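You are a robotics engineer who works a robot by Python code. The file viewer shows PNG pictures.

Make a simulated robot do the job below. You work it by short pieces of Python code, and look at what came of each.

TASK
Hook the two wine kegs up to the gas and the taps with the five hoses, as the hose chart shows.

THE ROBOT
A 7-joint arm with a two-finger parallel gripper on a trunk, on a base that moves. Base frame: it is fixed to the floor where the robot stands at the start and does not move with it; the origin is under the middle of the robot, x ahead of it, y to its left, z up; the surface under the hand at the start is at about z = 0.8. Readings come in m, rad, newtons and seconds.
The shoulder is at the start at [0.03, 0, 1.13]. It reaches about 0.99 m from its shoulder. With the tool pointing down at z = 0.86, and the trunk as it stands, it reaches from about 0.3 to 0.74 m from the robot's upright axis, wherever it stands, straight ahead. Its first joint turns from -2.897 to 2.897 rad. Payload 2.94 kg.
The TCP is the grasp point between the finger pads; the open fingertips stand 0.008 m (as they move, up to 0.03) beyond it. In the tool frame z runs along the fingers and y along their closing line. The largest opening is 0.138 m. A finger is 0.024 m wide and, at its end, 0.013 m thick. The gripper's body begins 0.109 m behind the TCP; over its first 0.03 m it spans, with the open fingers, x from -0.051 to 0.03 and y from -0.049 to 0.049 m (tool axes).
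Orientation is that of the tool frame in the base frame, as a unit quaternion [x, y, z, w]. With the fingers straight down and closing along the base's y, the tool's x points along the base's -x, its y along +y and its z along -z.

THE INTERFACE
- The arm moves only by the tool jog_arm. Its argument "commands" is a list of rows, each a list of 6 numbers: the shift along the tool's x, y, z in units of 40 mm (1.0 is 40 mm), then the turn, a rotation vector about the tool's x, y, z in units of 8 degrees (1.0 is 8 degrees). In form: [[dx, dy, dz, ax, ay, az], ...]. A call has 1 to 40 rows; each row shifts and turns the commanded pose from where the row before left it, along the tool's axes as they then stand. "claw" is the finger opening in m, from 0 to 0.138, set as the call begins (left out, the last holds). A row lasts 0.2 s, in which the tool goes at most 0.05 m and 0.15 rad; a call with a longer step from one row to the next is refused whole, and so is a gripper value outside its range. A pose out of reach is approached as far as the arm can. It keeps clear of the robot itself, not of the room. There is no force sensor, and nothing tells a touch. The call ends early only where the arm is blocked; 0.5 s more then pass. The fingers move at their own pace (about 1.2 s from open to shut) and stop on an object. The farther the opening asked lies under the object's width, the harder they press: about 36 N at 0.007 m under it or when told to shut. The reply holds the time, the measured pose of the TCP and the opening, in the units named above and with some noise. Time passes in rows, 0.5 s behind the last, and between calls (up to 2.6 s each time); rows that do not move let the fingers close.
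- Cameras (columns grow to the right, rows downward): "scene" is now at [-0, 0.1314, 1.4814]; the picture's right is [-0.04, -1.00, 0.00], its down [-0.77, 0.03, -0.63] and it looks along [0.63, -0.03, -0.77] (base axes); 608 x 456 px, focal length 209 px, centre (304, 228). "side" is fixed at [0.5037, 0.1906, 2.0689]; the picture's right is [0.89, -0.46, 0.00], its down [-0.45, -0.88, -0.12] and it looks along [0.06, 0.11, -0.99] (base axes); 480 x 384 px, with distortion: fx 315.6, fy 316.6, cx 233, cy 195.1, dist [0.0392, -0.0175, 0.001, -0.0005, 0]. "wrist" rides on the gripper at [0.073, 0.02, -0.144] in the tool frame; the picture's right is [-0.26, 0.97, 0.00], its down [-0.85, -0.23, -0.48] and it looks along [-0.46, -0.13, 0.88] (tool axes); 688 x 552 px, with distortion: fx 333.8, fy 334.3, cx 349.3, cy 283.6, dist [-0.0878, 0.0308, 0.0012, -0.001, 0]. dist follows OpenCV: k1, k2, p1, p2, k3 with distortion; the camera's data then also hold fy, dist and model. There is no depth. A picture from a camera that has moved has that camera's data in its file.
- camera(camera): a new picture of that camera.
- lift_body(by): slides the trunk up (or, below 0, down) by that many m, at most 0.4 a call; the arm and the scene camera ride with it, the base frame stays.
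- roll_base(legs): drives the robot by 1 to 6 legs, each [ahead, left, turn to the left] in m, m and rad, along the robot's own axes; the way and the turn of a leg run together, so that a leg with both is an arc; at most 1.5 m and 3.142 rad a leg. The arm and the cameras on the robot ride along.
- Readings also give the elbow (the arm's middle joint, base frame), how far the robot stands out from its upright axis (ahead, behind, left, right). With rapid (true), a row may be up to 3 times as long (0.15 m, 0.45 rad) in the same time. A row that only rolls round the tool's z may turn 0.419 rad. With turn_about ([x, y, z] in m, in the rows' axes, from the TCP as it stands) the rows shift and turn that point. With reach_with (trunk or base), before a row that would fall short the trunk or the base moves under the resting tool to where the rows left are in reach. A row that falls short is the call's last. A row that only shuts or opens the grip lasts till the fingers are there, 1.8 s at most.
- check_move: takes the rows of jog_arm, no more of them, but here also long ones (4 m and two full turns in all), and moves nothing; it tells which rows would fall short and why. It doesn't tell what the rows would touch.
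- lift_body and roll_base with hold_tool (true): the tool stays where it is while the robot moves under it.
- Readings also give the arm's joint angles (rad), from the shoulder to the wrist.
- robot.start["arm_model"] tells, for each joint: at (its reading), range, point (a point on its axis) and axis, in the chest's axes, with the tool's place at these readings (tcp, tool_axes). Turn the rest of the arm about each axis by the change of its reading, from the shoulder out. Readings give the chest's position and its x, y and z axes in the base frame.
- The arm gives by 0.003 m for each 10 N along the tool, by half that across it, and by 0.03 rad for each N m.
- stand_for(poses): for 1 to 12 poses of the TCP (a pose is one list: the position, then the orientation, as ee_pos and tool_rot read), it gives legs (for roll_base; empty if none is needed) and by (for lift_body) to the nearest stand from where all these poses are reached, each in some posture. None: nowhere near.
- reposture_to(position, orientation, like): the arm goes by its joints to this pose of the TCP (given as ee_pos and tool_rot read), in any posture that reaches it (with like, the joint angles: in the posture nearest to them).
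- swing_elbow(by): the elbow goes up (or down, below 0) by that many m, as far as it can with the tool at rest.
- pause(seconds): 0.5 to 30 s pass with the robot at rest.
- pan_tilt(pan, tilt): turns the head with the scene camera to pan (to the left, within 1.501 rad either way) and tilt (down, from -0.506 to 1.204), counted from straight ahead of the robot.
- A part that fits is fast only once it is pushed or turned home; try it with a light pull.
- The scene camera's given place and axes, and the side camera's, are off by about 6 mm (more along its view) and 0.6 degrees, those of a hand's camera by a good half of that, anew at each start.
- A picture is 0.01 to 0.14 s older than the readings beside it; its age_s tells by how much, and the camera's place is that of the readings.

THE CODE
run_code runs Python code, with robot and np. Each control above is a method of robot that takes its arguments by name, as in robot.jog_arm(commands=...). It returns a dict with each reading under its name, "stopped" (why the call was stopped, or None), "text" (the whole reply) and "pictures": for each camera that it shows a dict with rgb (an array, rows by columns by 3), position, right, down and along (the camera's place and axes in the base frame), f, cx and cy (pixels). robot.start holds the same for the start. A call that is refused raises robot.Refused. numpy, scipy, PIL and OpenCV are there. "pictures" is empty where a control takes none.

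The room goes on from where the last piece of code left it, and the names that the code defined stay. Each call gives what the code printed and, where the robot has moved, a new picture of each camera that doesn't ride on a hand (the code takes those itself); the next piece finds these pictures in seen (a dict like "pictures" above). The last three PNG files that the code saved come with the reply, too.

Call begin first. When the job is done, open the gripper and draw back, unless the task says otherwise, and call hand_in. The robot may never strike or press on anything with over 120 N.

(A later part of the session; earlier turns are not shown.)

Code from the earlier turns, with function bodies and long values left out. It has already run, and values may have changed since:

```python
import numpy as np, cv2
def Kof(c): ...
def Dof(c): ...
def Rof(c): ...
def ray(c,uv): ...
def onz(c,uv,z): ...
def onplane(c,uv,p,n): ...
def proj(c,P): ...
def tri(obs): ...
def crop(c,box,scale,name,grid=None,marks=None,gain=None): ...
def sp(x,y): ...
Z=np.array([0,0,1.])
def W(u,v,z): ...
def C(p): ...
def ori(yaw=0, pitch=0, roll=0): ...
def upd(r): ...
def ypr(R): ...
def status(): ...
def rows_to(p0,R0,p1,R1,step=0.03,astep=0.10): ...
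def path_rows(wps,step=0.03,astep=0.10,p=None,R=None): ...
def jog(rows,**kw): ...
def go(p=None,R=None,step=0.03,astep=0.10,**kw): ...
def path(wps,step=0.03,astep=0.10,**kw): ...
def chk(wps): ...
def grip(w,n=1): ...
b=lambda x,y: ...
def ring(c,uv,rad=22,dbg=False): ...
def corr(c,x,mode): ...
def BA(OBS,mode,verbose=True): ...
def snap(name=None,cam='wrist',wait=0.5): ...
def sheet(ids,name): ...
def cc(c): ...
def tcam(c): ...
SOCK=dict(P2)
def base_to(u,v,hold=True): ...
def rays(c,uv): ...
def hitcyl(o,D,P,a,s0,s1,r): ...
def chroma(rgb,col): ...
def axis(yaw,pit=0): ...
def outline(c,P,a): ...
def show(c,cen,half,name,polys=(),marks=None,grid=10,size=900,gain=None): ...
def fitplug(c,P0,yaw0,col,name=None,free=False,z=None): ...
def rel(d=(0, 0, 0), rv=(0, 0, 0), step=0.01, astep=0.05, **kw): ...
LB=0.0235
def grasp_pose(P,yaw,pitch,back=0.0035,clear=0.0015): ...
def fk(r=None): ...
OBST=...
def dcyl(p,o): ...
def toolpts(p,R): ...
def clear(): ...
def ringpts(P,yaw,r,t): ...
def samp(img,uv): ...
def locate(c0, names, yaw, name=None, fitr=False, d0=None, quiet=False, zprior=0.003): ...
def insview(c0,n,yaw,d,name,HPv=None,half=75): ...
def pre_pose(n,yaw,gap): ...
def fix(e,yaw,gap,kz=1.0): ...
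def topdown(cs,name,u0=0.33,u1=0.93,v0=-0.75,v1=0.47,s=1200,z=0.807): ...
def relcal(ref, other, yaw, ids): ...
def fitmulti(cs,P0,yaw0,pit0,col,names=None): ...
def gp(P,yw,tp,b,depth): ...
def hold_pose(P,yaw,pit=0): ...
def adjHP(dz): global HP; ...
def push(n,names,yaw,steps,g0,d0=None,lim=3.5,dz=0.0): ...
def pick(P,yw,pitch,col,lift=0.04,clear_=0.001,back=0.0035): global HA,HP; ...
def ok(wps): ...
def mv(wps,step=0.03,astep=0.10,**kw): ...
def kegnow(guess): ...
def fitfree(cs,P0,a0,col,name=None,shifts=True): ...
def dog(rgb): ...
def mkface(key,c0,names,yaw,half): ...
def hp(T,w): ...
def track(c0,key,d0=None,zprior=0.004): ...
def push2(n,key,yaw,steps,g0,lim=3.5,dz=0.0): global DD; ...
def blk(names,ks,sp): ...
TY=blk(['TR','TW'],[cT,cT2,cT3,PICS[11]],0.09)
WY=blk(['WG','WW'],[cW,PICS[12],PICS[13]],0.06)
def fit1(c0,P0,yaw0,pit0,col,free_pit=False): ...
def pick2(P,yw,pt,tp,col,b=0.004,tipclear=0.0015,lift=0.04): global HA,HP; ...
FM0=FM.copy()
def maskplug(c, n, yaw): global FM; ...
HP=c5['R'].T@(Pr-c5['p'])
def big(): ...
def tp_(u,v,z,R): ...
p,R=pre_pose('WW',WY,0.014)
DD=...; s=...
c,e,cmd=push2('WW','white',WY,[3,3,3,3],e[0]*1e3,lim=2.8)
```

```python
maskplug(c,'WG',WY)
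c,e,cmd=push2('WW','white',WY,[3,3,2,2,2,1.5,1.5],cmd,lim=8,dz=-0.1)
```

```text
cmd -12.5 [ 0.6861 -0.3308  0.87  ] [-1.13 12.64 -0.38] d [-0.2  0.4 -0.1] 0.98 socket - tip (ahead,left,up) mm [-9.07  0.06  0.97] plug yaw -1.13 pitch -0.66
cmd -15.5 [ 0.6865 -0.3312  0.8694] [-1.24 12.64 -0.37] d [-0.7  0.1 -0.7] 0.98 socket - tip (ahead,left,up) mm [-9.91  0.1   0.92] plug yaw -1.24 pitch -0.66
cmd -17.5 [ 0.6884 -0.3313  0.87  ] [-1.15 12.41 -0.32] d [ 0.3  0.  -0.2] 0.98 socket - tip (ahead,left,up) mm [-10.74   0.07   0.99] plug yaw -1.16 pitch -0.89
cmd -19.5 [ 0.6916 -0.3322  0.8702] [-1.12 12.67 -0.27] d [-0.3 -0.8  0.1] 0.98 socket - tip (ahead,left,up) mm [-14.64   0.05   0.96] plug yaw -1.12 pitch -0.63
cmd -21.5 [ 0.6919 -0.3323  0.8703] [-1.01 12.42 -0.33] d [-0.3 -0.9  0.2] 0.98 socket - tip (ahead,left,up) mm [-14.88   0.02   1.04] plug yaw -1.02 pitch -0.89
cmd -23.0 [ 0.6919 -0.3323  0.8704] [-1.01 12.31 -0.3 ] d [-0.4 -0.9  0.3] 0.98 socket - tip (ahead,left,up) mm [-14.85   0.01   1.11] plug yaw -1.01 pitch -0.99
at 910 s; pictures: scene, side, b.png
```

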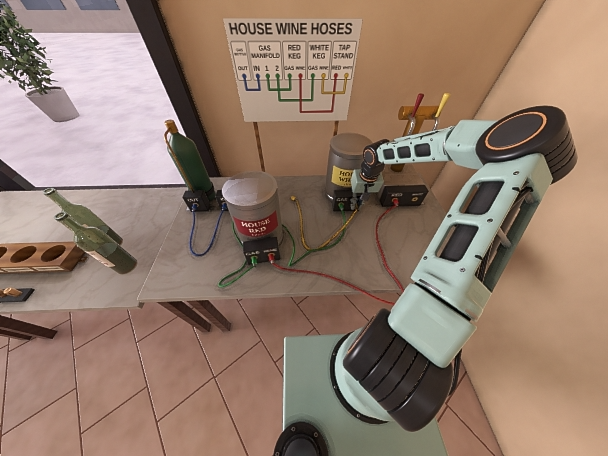

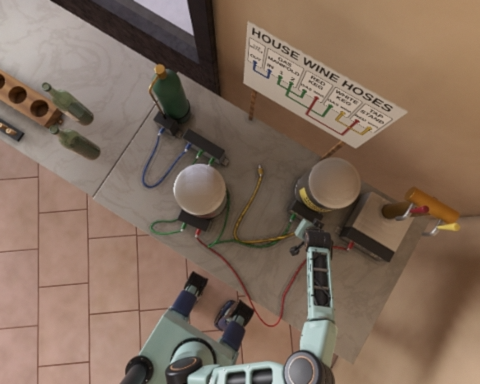

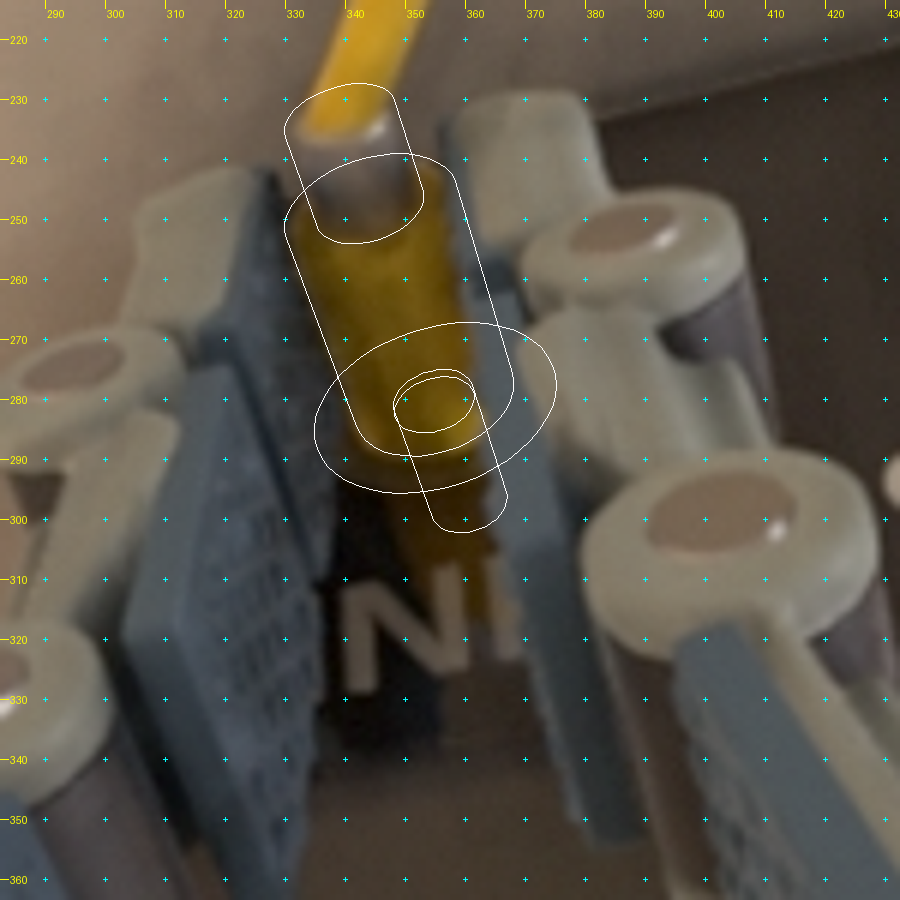

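```python
c,e,cmd=push2('WW','white',WY,[-8,-3.5],cmd,lim=20,dz=-0.1)
if e[0]<-0.0138:
    rel(axis(WY)*0.0035); grip(0.030,2); rel(Z*0.055-axis(WY)*0.008); c=snap('w.png'); status()
    show(c,proj(cc(c),SOCK['WW']-axis(WY)*0.012),60,'a.png',outline(cc(c),SOCK['WW']+DD-axis(WY)*LB/2,axis(WY)),gain=0.8)
```

```text
cmd -15.0 [ 0.6916 -0.3322  0.87  ] [-1.13 13.11 -0.39] d [-0.4 -0.9  0.2] 0.98 socket - tip (ahead,left,up) mm [-14.88   0.05   0.9 ] plug yaw -1.13 pitch -0.19
cmd -11.5 [ 0.6914 -0.3323  0.8698] [-0.99 13.48 -0.39] d [-0.4 -0.9  0.1] 0.98 socket - tip (ahead,left,up) mm [-14.98   0.01   0.82] plug yaw -0.99 pitch 0.18
t 916.6 uvz [ 0.6844 -0.3312  0.925 ] ypr [-1.09 13.2  -0.06] w 0.0295 q [0.88, 0.885, 0.969, 1.662, -0.934, 0.841, 0.426] elb [ 0.315 -0.41   1.34 ] base [0.1775, -0.1242, 0.549] trunk [-0.351, 0.103]
at 917 s; pictures: scene, side, b.png, w.png, a.png
```

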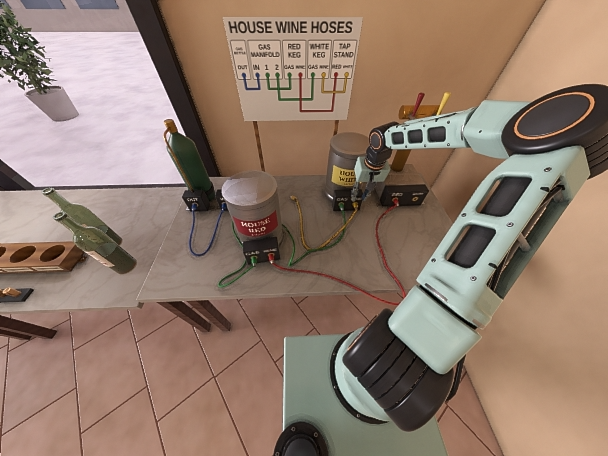

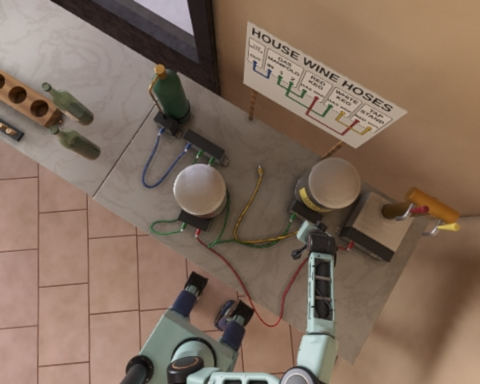

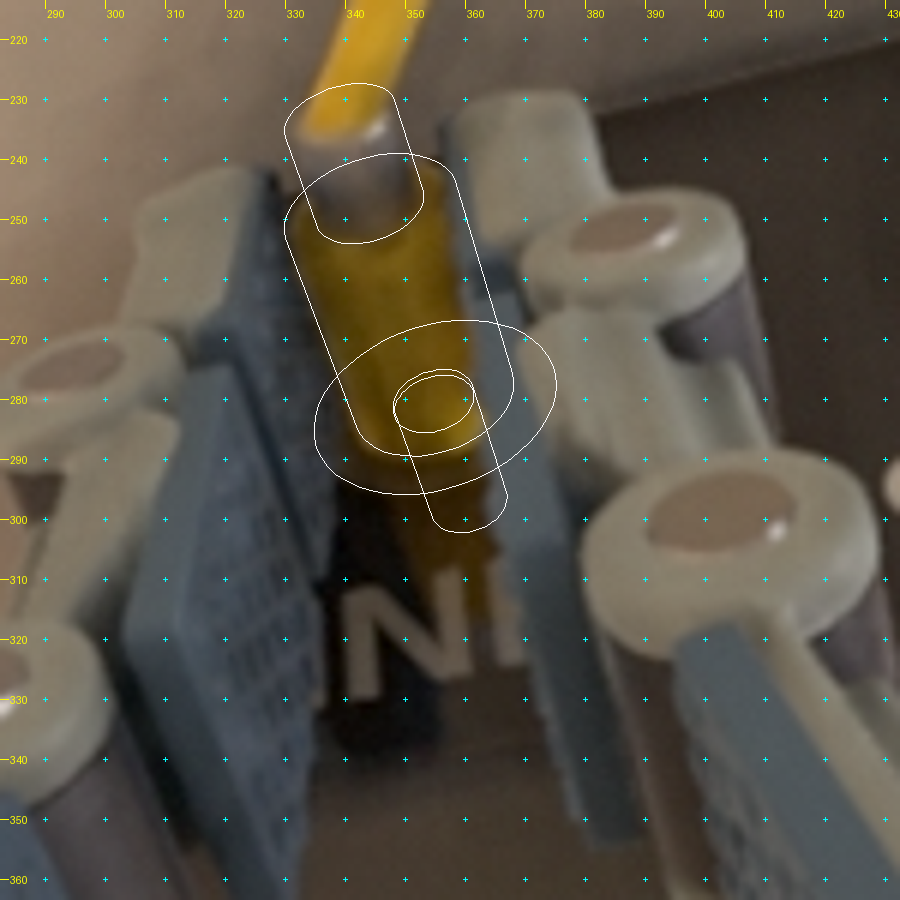

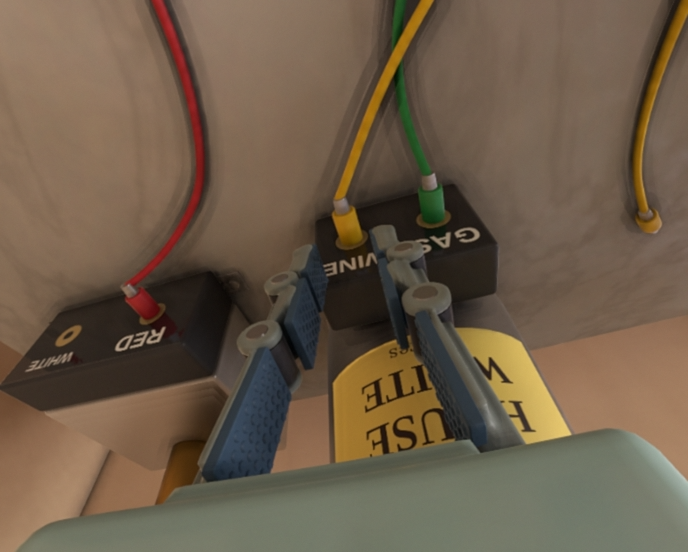

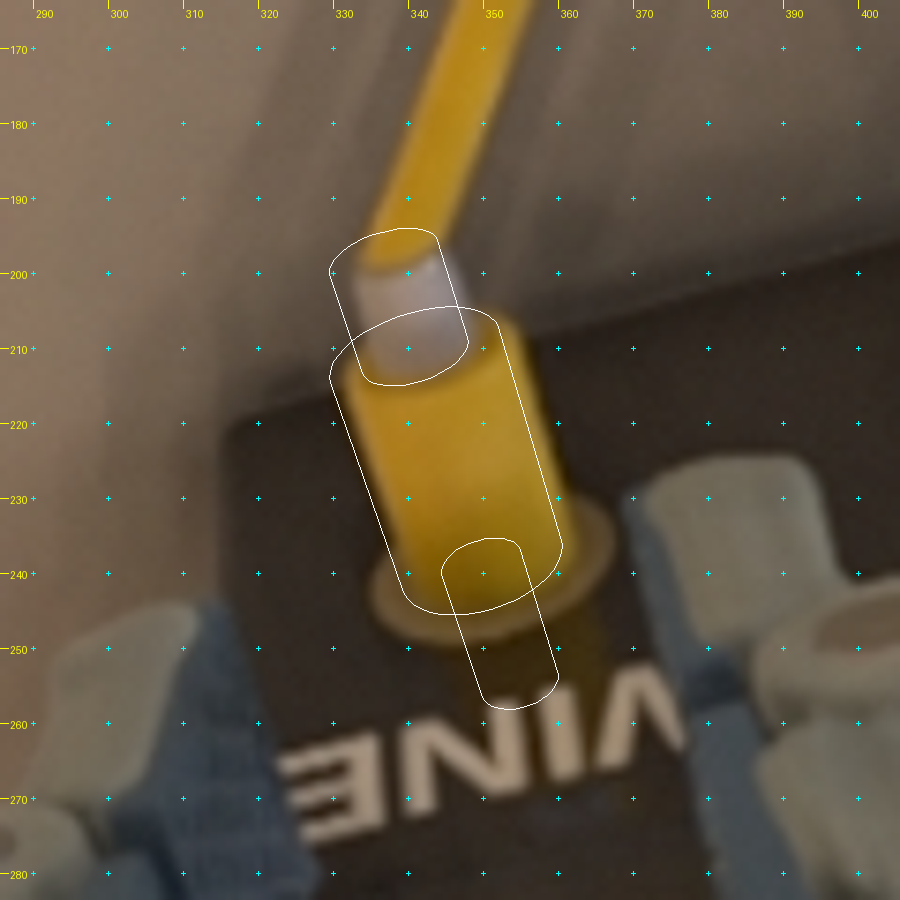

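```python
mv([(W(0.64,-0.31,0.97),ori(0,13))],claw=0.05)
base_to(0.09,-0.16)
mv([(W(0.68,-0.14,0.97),ori(10,15)),(W(0.785,-0.07,0.885),ori(25,15))]); cA=snap('w.png')
topdown([cA],'a.png',0.68,0.93,-0.20,0.10,s=3000,z=0.809)
```

```text
t 917.6 uvz [ 0.6404 -0.3109  0.9701] ypr [-0.01 13.1  -0.16] w 0.0495 q [0.983, 0.728, 1.061, 1.822, -0.848, 0.836, 0.424] elb [ 0.276 -0.398  1.387] base [0.1775, -0.1242, 0.549] trunk [-0.351, 0.103]
t 918.9 uvz [ 0.6407 -0.3084  0.9706] ypr [ 0.09 12.84 -0.22] w 0.0495 q [1.065, 0.756, 1.079, 1.798, -0.846, 0.857, 0.337] elb [ 0.269 -0.378  1.38 ] base [0.1569, -0.092, 0.544] trunk [-0.35, 0.103]
base uv [ 0.0846 -0.161   0.    ] [0.578, 0.283, 0.283, 0.283]
t 921.8 uvz [ 0.7836 -0.0691  0.8853] ypr [24.85 15.02 -0.01] w 0.0495 q [0.403, 1.145, 0.979, 1.302, -1.021, 0.925, 0.23] elb [ 0.436 -0.271  1.264] base [0.157, -0.0924, 0.544] trunk [-0.35, 0.103]
  clear redkeg forearm 0.084 wrist 0.071 hand 0.066
at 922 s; pictures: scene, side, w.png, a.png
```

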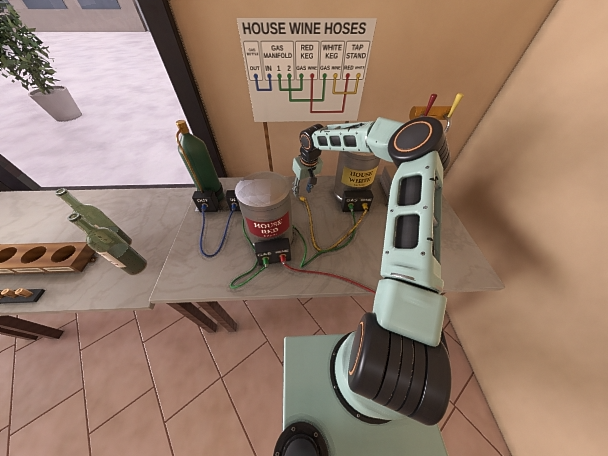

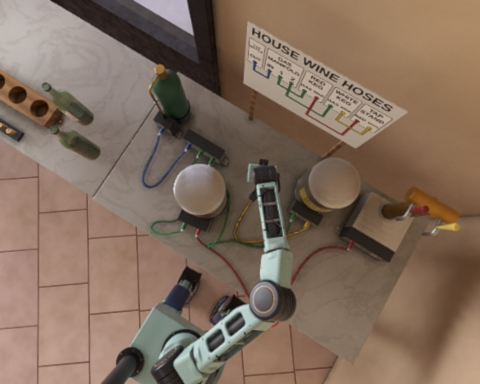

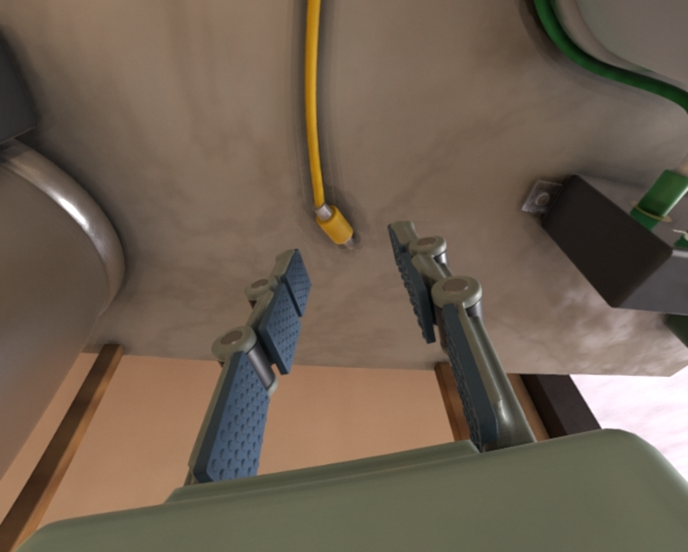

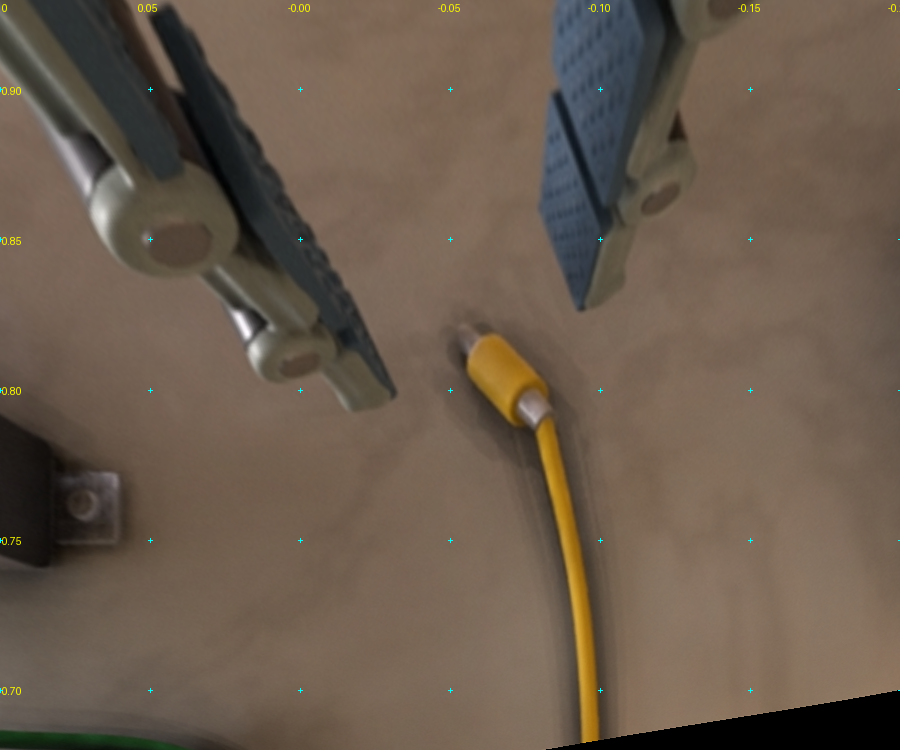

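```python
def hc(p,R):
    tp=toolpts(p,R); wr=np.array([p-R[:,2]*s for s in (0.2,0.25,0.3)])
    return {n:(round(dcyl(tp,OBST[n]).min(),3),round(dcyl(wr,OBST[n]).min()-0.05,3)) for n in ('redkeg','whitekeg')}
for y_,p_ in ((-10,12),(-25,12),(-40,12),(-40,18)): print(y_,p_,hc(W(0.815,-0.085,0.885),ori(y_,p_)))
for p_ in (0,-5,5): print(hc(W(0.80,-0.072,0.835),ori(40,p_)))
mv([(W(0.815,-0.085,0.885),ori(-35,14))],claw=0.08); cB=snap('w.png')
PB,yB,pB=fitmulti([cA,cB],W(0.803,-0.069,0.811),40,-12,'y','a.png')
```

```text
-10 12 {'redkeg': (np.float64(0.037), np.float64(0.158)), 'whitekeg': (np.float64(0.074), np.float64(0.522))}
-25 12 {'redkeg': (np.float64(0.04), np.float64(0.167)), 'whitekeg': (np.float64(0.073), np.float64(0.532))}
-40 12 {'redkeg': (np.float64(0.044), np.float64(0.178)), 'whitekeg': (np.float64(0.076), np.float64(0.543))}
-40 18 {'redkeg': (np.float64(0.03), np.float64(0.175)), 'whitekeg': (np.float64(0.086), np.float64(0.55))}
{'redkeg': (np.float64(0.101), np.float64(0.182)), 'whitekeg': (np.float64(0.086), np.float64(0.536))}
{'redkeg': (np.float64(0.103), np.float64(0.2)), 'whitekeg': (np.float64(0.091), np.float64(0.551))}
{'redkeg': (np.float64(0.098), np.float64(0.161)), 'whitekeg': (np.float64(0.079), np.float64(0.517))}
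t 924.8 uvz [ 0.8167 -0.0854  0.8846] ypr [-34.53  13.66   0.2 ] w 0.0796 q [0.134, 1.155, 0.723, 1.004, -0.946, 1.1, 1.201] elb [ 0.458 -0.192  1.252] base [0.157, -0.0924, 0.544] trunk [-0.35, 0.103]
  clear redkeg forearm 0.078 wrist 0.079 hand 0.041
  clear whitekeg forearm 0.138 wrist 0.113 hand 0.076
plug [ 0.8011 -0.0696  0.8109] yaw 38.8 pit -13.5 loss 41.7
at 925 s; pictures: scene, side, w.png, a.png
```

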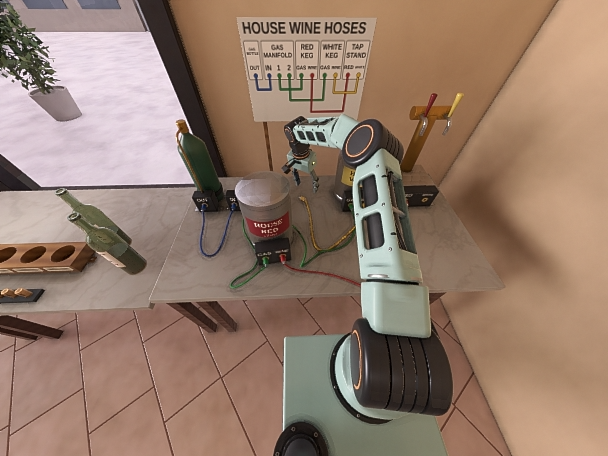

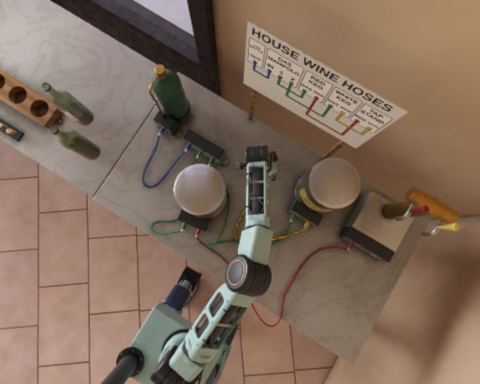

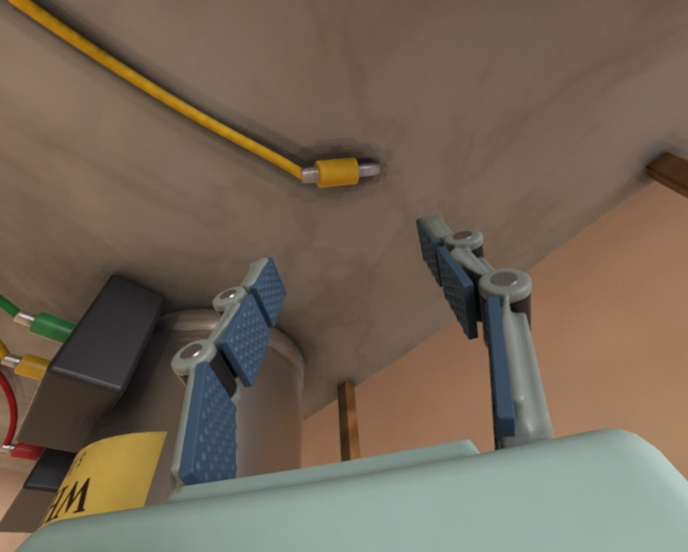

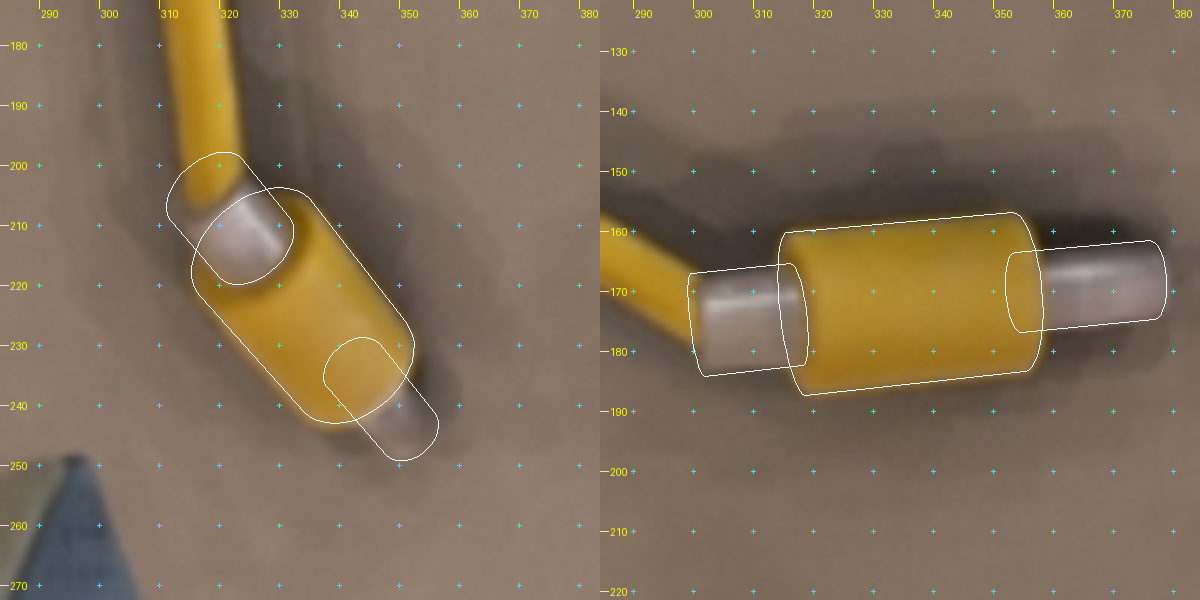

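```python
mv([(W(0.79,-0.08,0.885),ori(20,8))],claw=0.028)
base_to(0.11,-0.15)
chk([(W(0.798,-0.072,0.86),ori(39,1)),(W(0.798,-0.072,0.83),ori(39,1))])
ch=pick2(PB,yB,-13.7,1,'y',b=0.004,tipclear=0.002); print(HP)
```

```text
t 927.6 uvz [ 0.7907 -0.0806  0.8853] ypr [19.94  7.85 -0.12] w 0.0278 q [0.307, 1.189, 0.941, 1.098, -0.944, 1.115, 0.206] elb [ 0.45  -0.244  1.245] base [0.157, -0.0924, 0.544] trunk [-0.35, 0.103]
  clear redkeg forearm 0.102 wrist 0.089 hand 0.070
t 928.9 uvz [ 0.7909 -0.0804  0.885 ] ypr [19.93  7.9  -0.27] w 0.0278 q [0.379, 1.126, 0.935, 1.258, -0.942, 1.051, 0.255] elb [ 0.46  -0.25   1.267] base [0.1757, -0.0649, 0.542] trunk [-0.351, 0.103]
base uv [ 0.1149 -0.1479  0.    ] [0.713, 0.283, 0.283, 0.283]
every row is in reach
t 930.3 uvz [ 0.7968 -0.0724  0.8607] ypr [38.57  1.02  0.26] w 0.0278 q [0.271, 1.258, 0.944, 1.009, -0.939, 1.241, -0.152] elb [ 0.489 -0.219  1.224] base [0.1757, -0.0649, 0.542] trunk [-0.351, 0.103]
plug [ 0.8004 -0.0706  0.8116] yaw 38.9 pit -13.7 loss 29.3 in tool [-0.0028 -0.0013  0.0491]
t 932.5 uvz [ 0.7984 -0.0736  0.8313] ypr [38.97  0.95 -0.25] w 0.0278 q [0.26, 1.297, 0.916, 1.002, -0.953, 1.197, -0.157] elb [ 0.492 -0.222  1.207] base [0.1757, -0.0649, 0.542] trunk [-0.351, 0.103]
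target z 0.8312051643416264
plug [ 0.8003 -0.0707  0.8116] yaw 38.5 pit -13.7 loss 56.2 in tool [-0.003   0.0012  0.0198]
t 933.4 uvz [ 0.7984 -0.0736  0.8313] ypr [38.97  0.95 -0.25] w 0.0161 q [0.26, 1.297, 0.916, 1.002, -0.953, 1.197, -0.157] elb [ 0.492 -0.222  1.207] base [0.1757, -0.0649, 0.542] trunk [-0.351, 0.103]
z readings [0.8313 0.8313 0.8328 0.8316] HA [-0.9675  0.      0.2529]
HP [-0.0032  0.0003  0.0203]
[-0.0032  0.0003  0.0203]
at 935 s; pictures: scene, side, a.png, b.png
```

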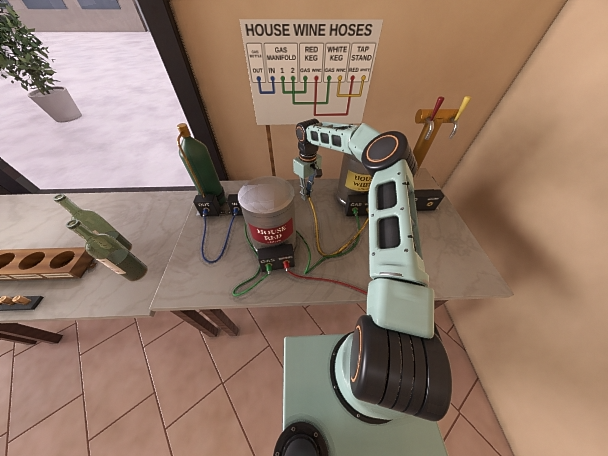

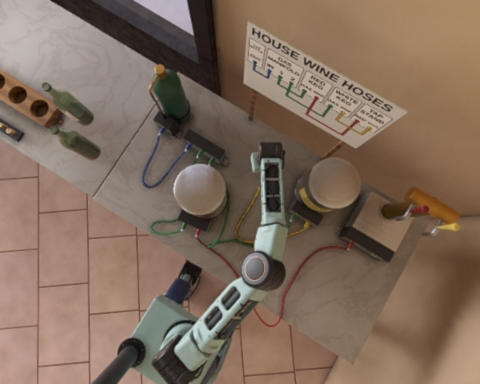

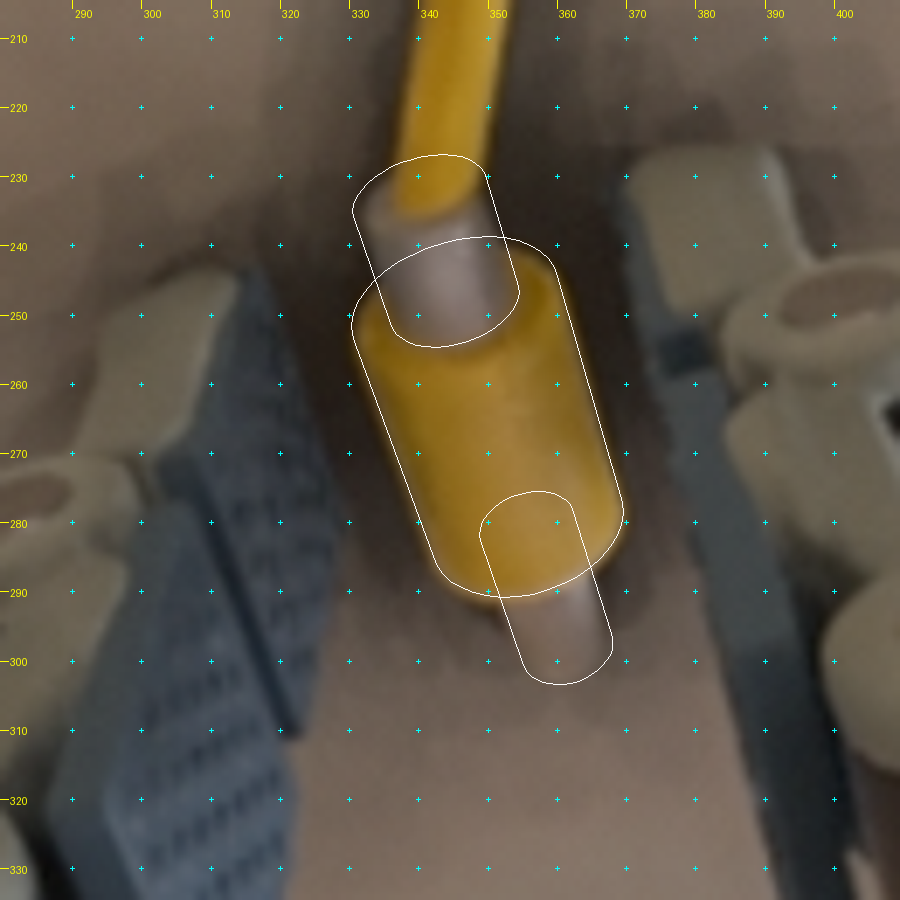

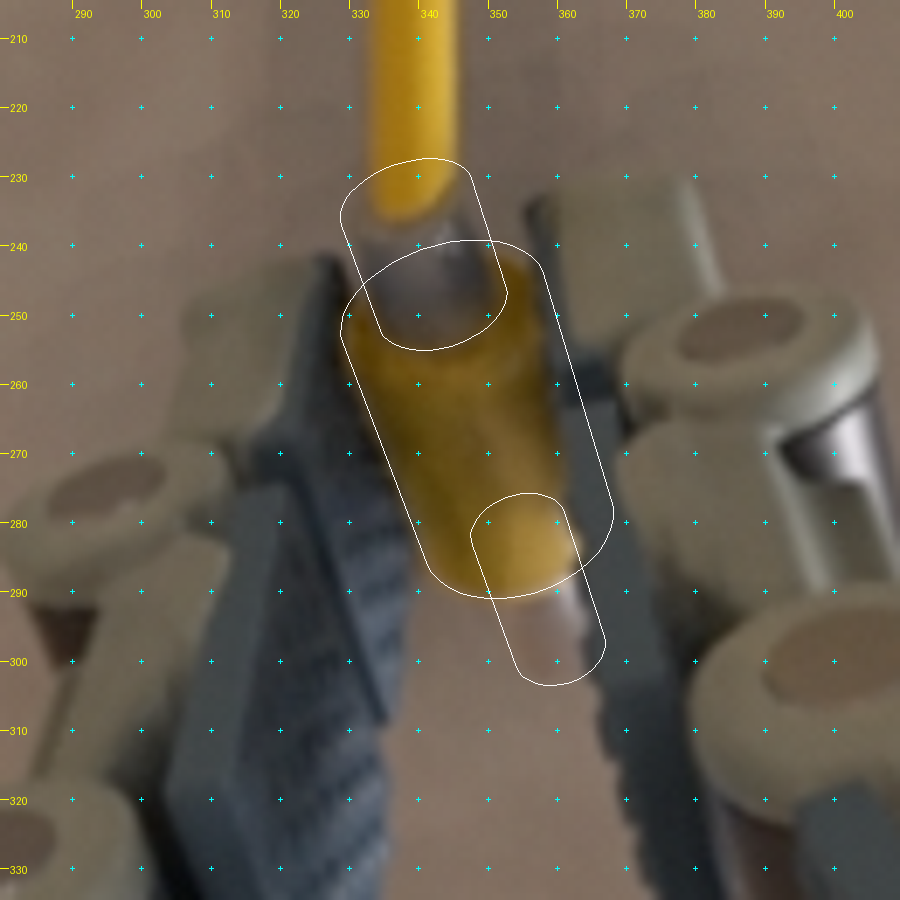

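```python
mv([(W(0.74,-0.09,0.98),ori(20,10)),(W(0.62,-0.15,1.10),ori(0,12))],step=0.02)
base_to(0.06,-0.22)
mv([(W(0.52,-0.25,1.19),ori(-10,12)),(W(0.47,-0.42,1.21),ori(-20,14))],step=0.02)
c=snap('w.png'); big()
```

```text
t 939.1 uvz [ 0.6195 -0.1493  1.1003] ypr [ 0.1  11.99  0.15] w 0.0161 q [1.075, 0.417, 1.353, 1.855, -0.527, 1.03, 0.442] elb [ 0.243 -0.271  1.456] base [0.1757, -0.0649, 0.542] trunk [-0.351, 0.103]
t 941.6 uvz [ 0.6187 -0.1515  1.1001] ypr [ 0.1  11.88  0.18] w 0.0161 q [0.674, 0.555, 1.173, 1.639, -0.651, 1.133, 0.62] elb [ 0.264 -0.325  1.43 ] base [0.1675, -0.1578, 0.544] trunk [-0.35, 0.103]
base uv [ 0.0588 -0.2225  0.    ] [0.585, 0.283, 0.283, 0.283]
t 945.7 uvz [ 0.4705 -0.4188  1.2102] ypr [-20.12  13.96  -0.17] w 0.0161 q [1.979, 0.442, 1.895, 1.773, -0.497, 1.292, 0.321] elb [ 0.059 -0.37   1.46 ] base [0.1675, -0.1577, 0.544] trunk [-0.35, 0.103]
at 946 s; pictures: scene, side, w.png, sc.png, s.png
```

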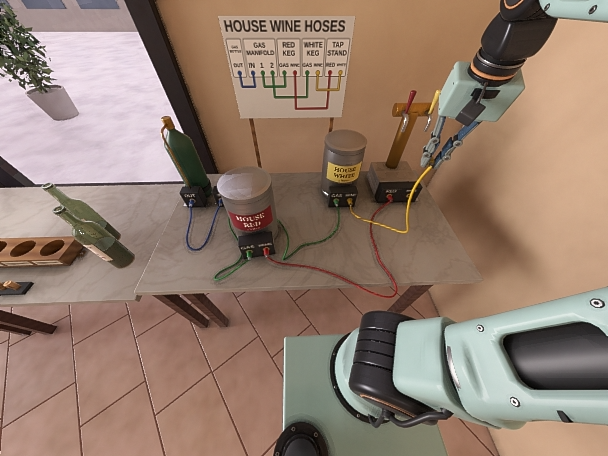

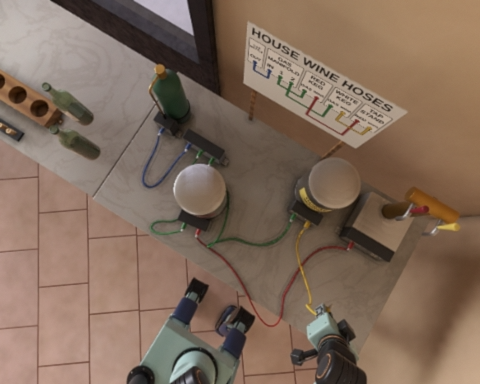

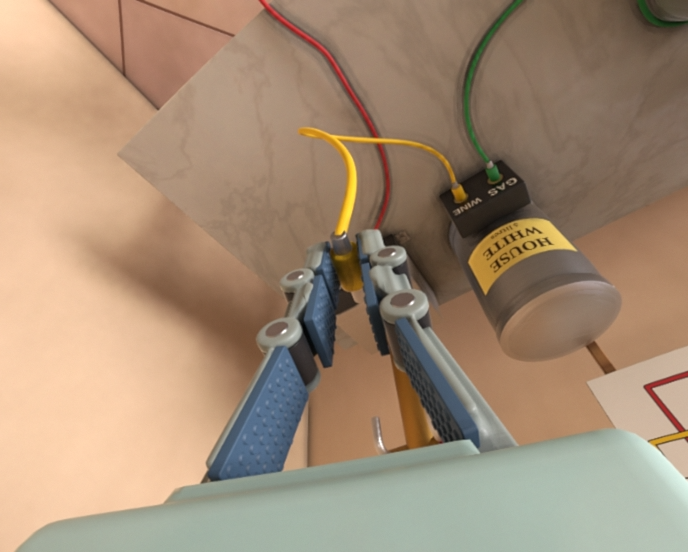

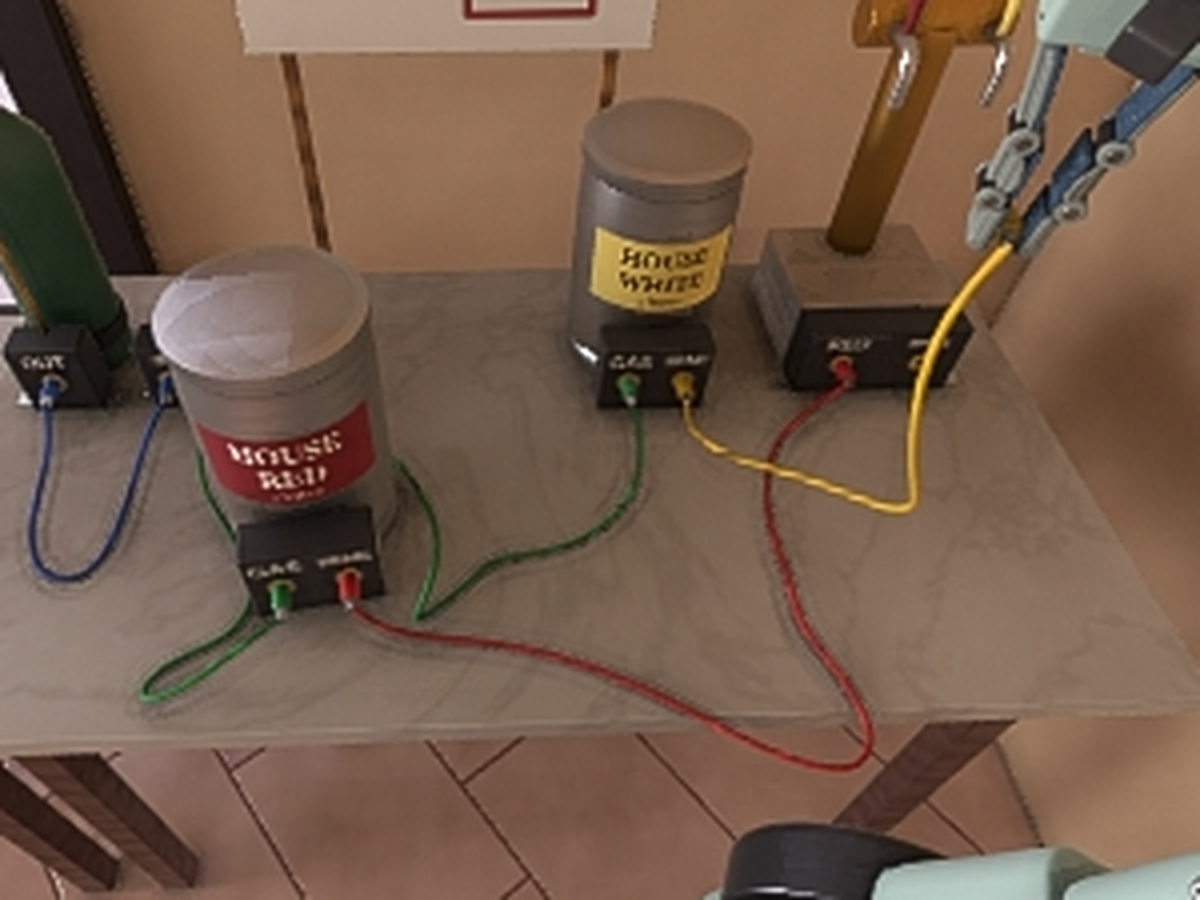

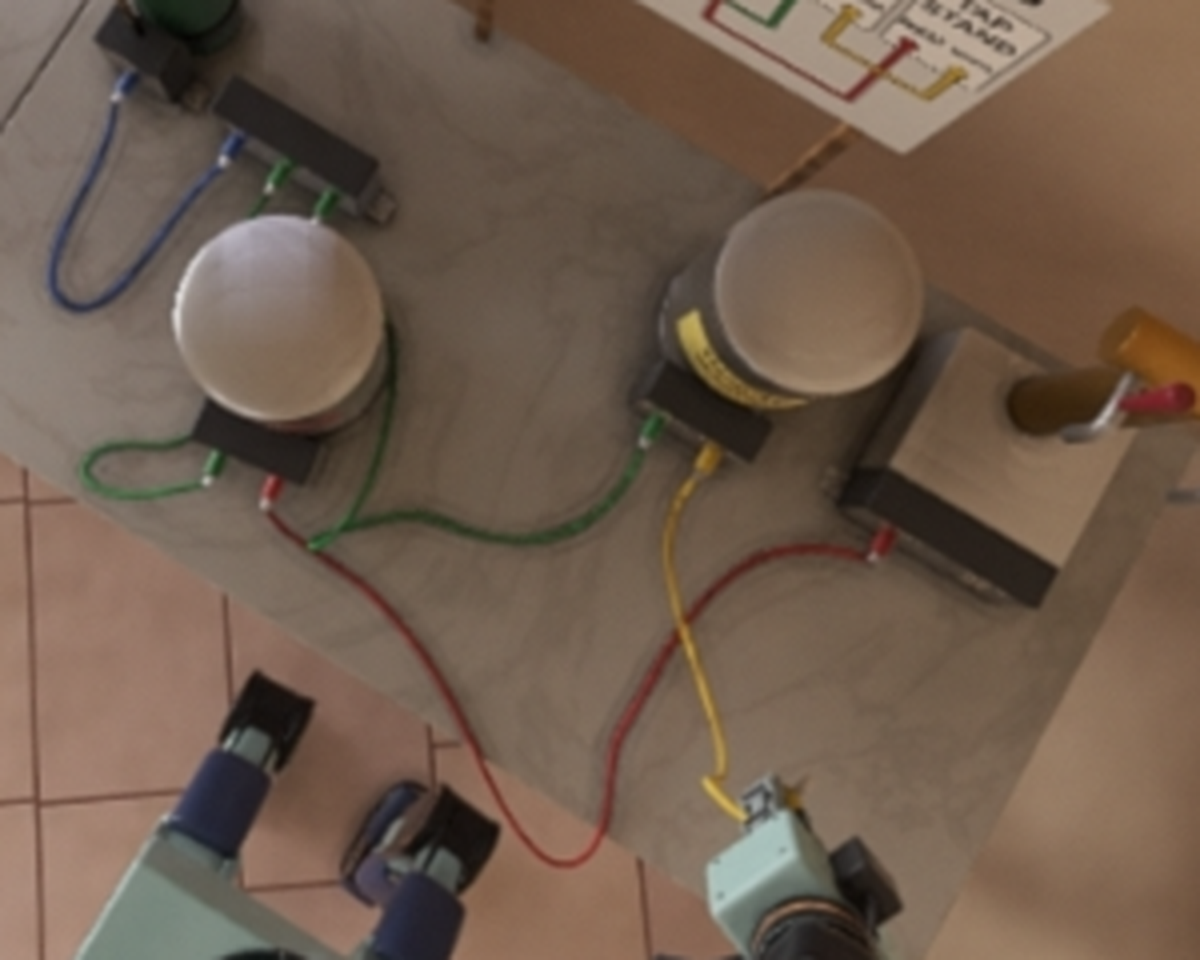

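```python
mv([(W(0.50,-0.55,1.10),ori(-15,14)),(W(0.60,-0.61,0.96),ori(-5,14))],step=0.02)
base_to(0.08,-0.26)
FM=FM0.copy()
p,R=pre_pose('TW',TY,0.014)
mv([(p-axis(TY)*0.025+Z*0.01,R),(p,R)],step=0.012)
c=snap('w.png'); maskplug(c,'TR',TY); DD,s=track(c,'tap'); print(C(DD)*1e3,s); e=insview(c,'TW',TY,DD,'b.png')
```

```text
err (array([ 0.0005,  0.0041, -0.0014]), array([-0.1604, -0.2074, -0.1166]))
t 950.7 uvz [ 0.6005 -0.6059  0.9586] ypr [-4.85 14.21  0.13] w 0.0161 q [1.3, 1.058, 1.133, 1.365, -0.937, 1.059, -0.068] elb [ 0.199 -0.527  1.292] base [0.1675, -0.1577, 0.544] trunk [-0.35, 0.103]
t 952.3 uvz [ 0.6002 -0.6096  0.9607] ypr [-4.96 14.21  0.14] w 0.0161 q [1.365, 0.99, 1.161, 1.553, -0.951, 0.993, 0.035] elb [ 0.199 -0.558  1.316] base [0.2038, -0.1767, 0.542] trunk [-0.351, 0.102]
base uv [ 0.0796 -0.2577  0.    ] [0.547, 0.283, 0.283, 0.39]
t 955.0 uvz [ 0.6825 -0.6021  0.8637] ypr [-0.7  14.82 -0.32] w 0.0161 q [1.117, 1.216, 1.031, 1.293, -1.047, 0.935, -0.024] elb [ 0.279 -0.557  1.237] base [0.2039, -0.1767, 0.542] trunk [-0.351, 0.102]
[-0.2265  0.3598 -0.5743] 0.9817340060724081
socket - tip (ahead,left,up) mm [13.71 -0.77  1.56] plug yaw -0.70 pitch 0.18
at 956 s; pictures: scene, side, w.png, b.png
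```

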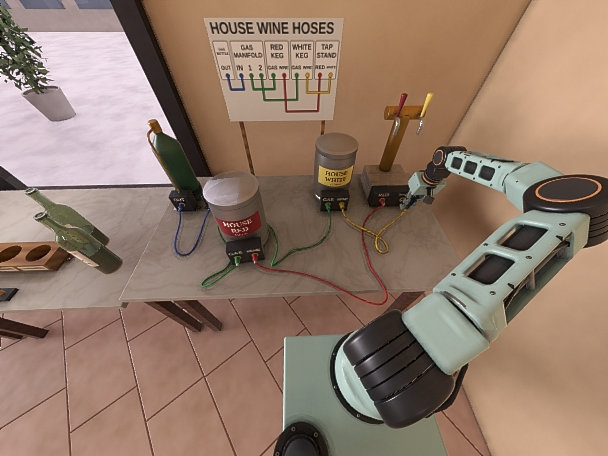

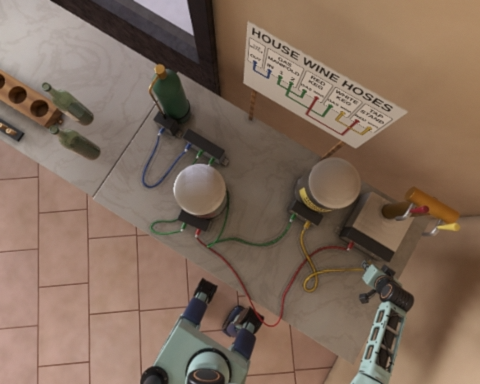

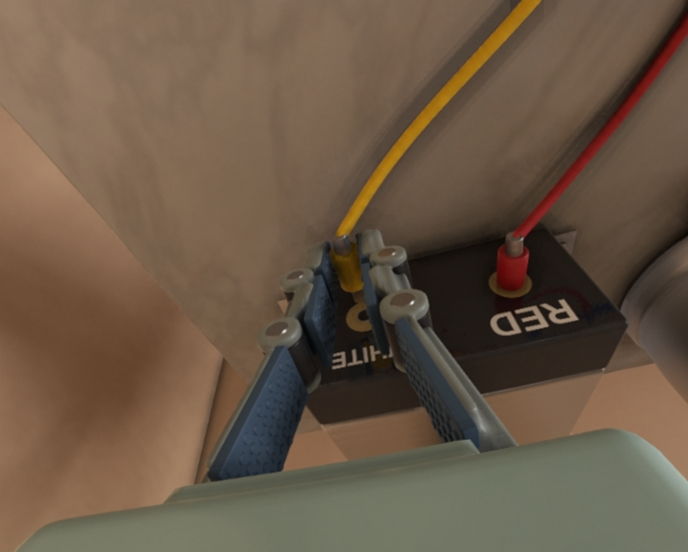

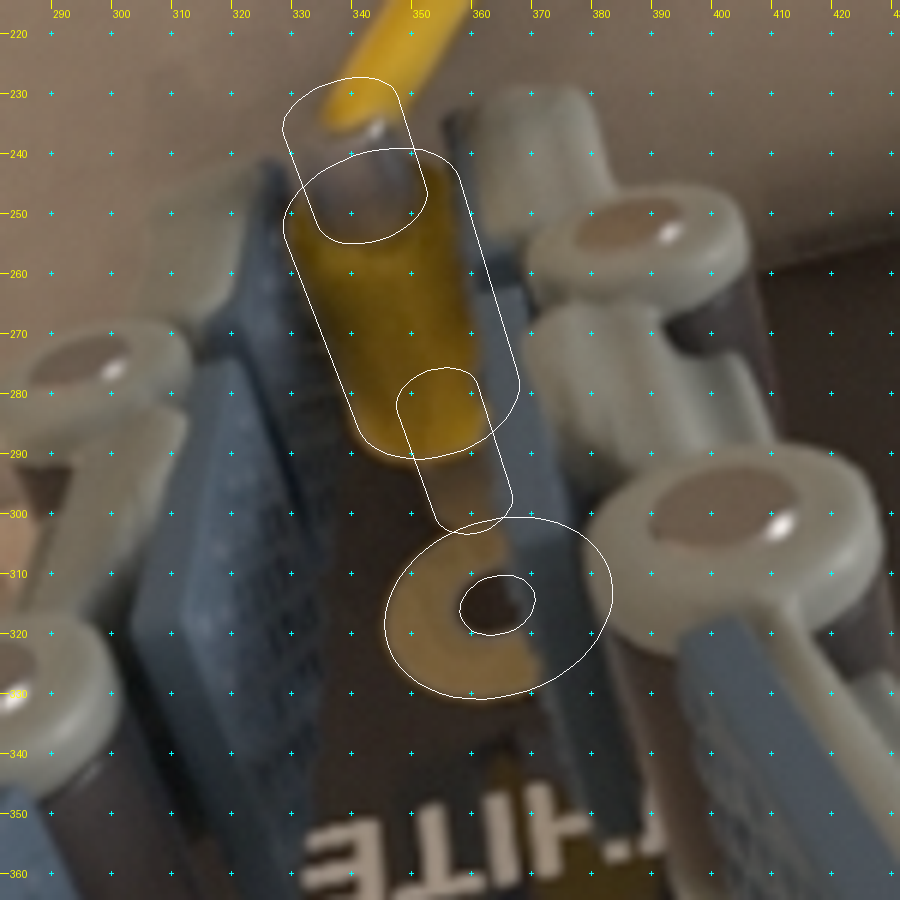

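```python
mv([(p-axis(TY)*0.03+Z*0.02,R),(W(0.57,-0.58,0.98),ori(-5,14)),(W(0.48,-0.48,1.19),ori(-15,14)),(W(0.46,-0.62,1.14),ori(-25,14)),(W(0.50,-0.73,1.00),ori(-30,14))],step=0.02)
c=snap('w.png'); big()
```

```text
t 964.0 uvz [ 0.4984 -0.7308  1.0004] ypr [-30.18  13.78  -0.09] w 0.0161 q [1.588, 0.911, 1.148, 1.496, -0.899, 1.054, 0.188] elb [ 0.132 -0.557  1.341] base [0.2039, -0.1767, 0.542] trunk [-0.351, 0.102]
at 964 s; pictures: scene, side, w.png, sc.png, s.png
```

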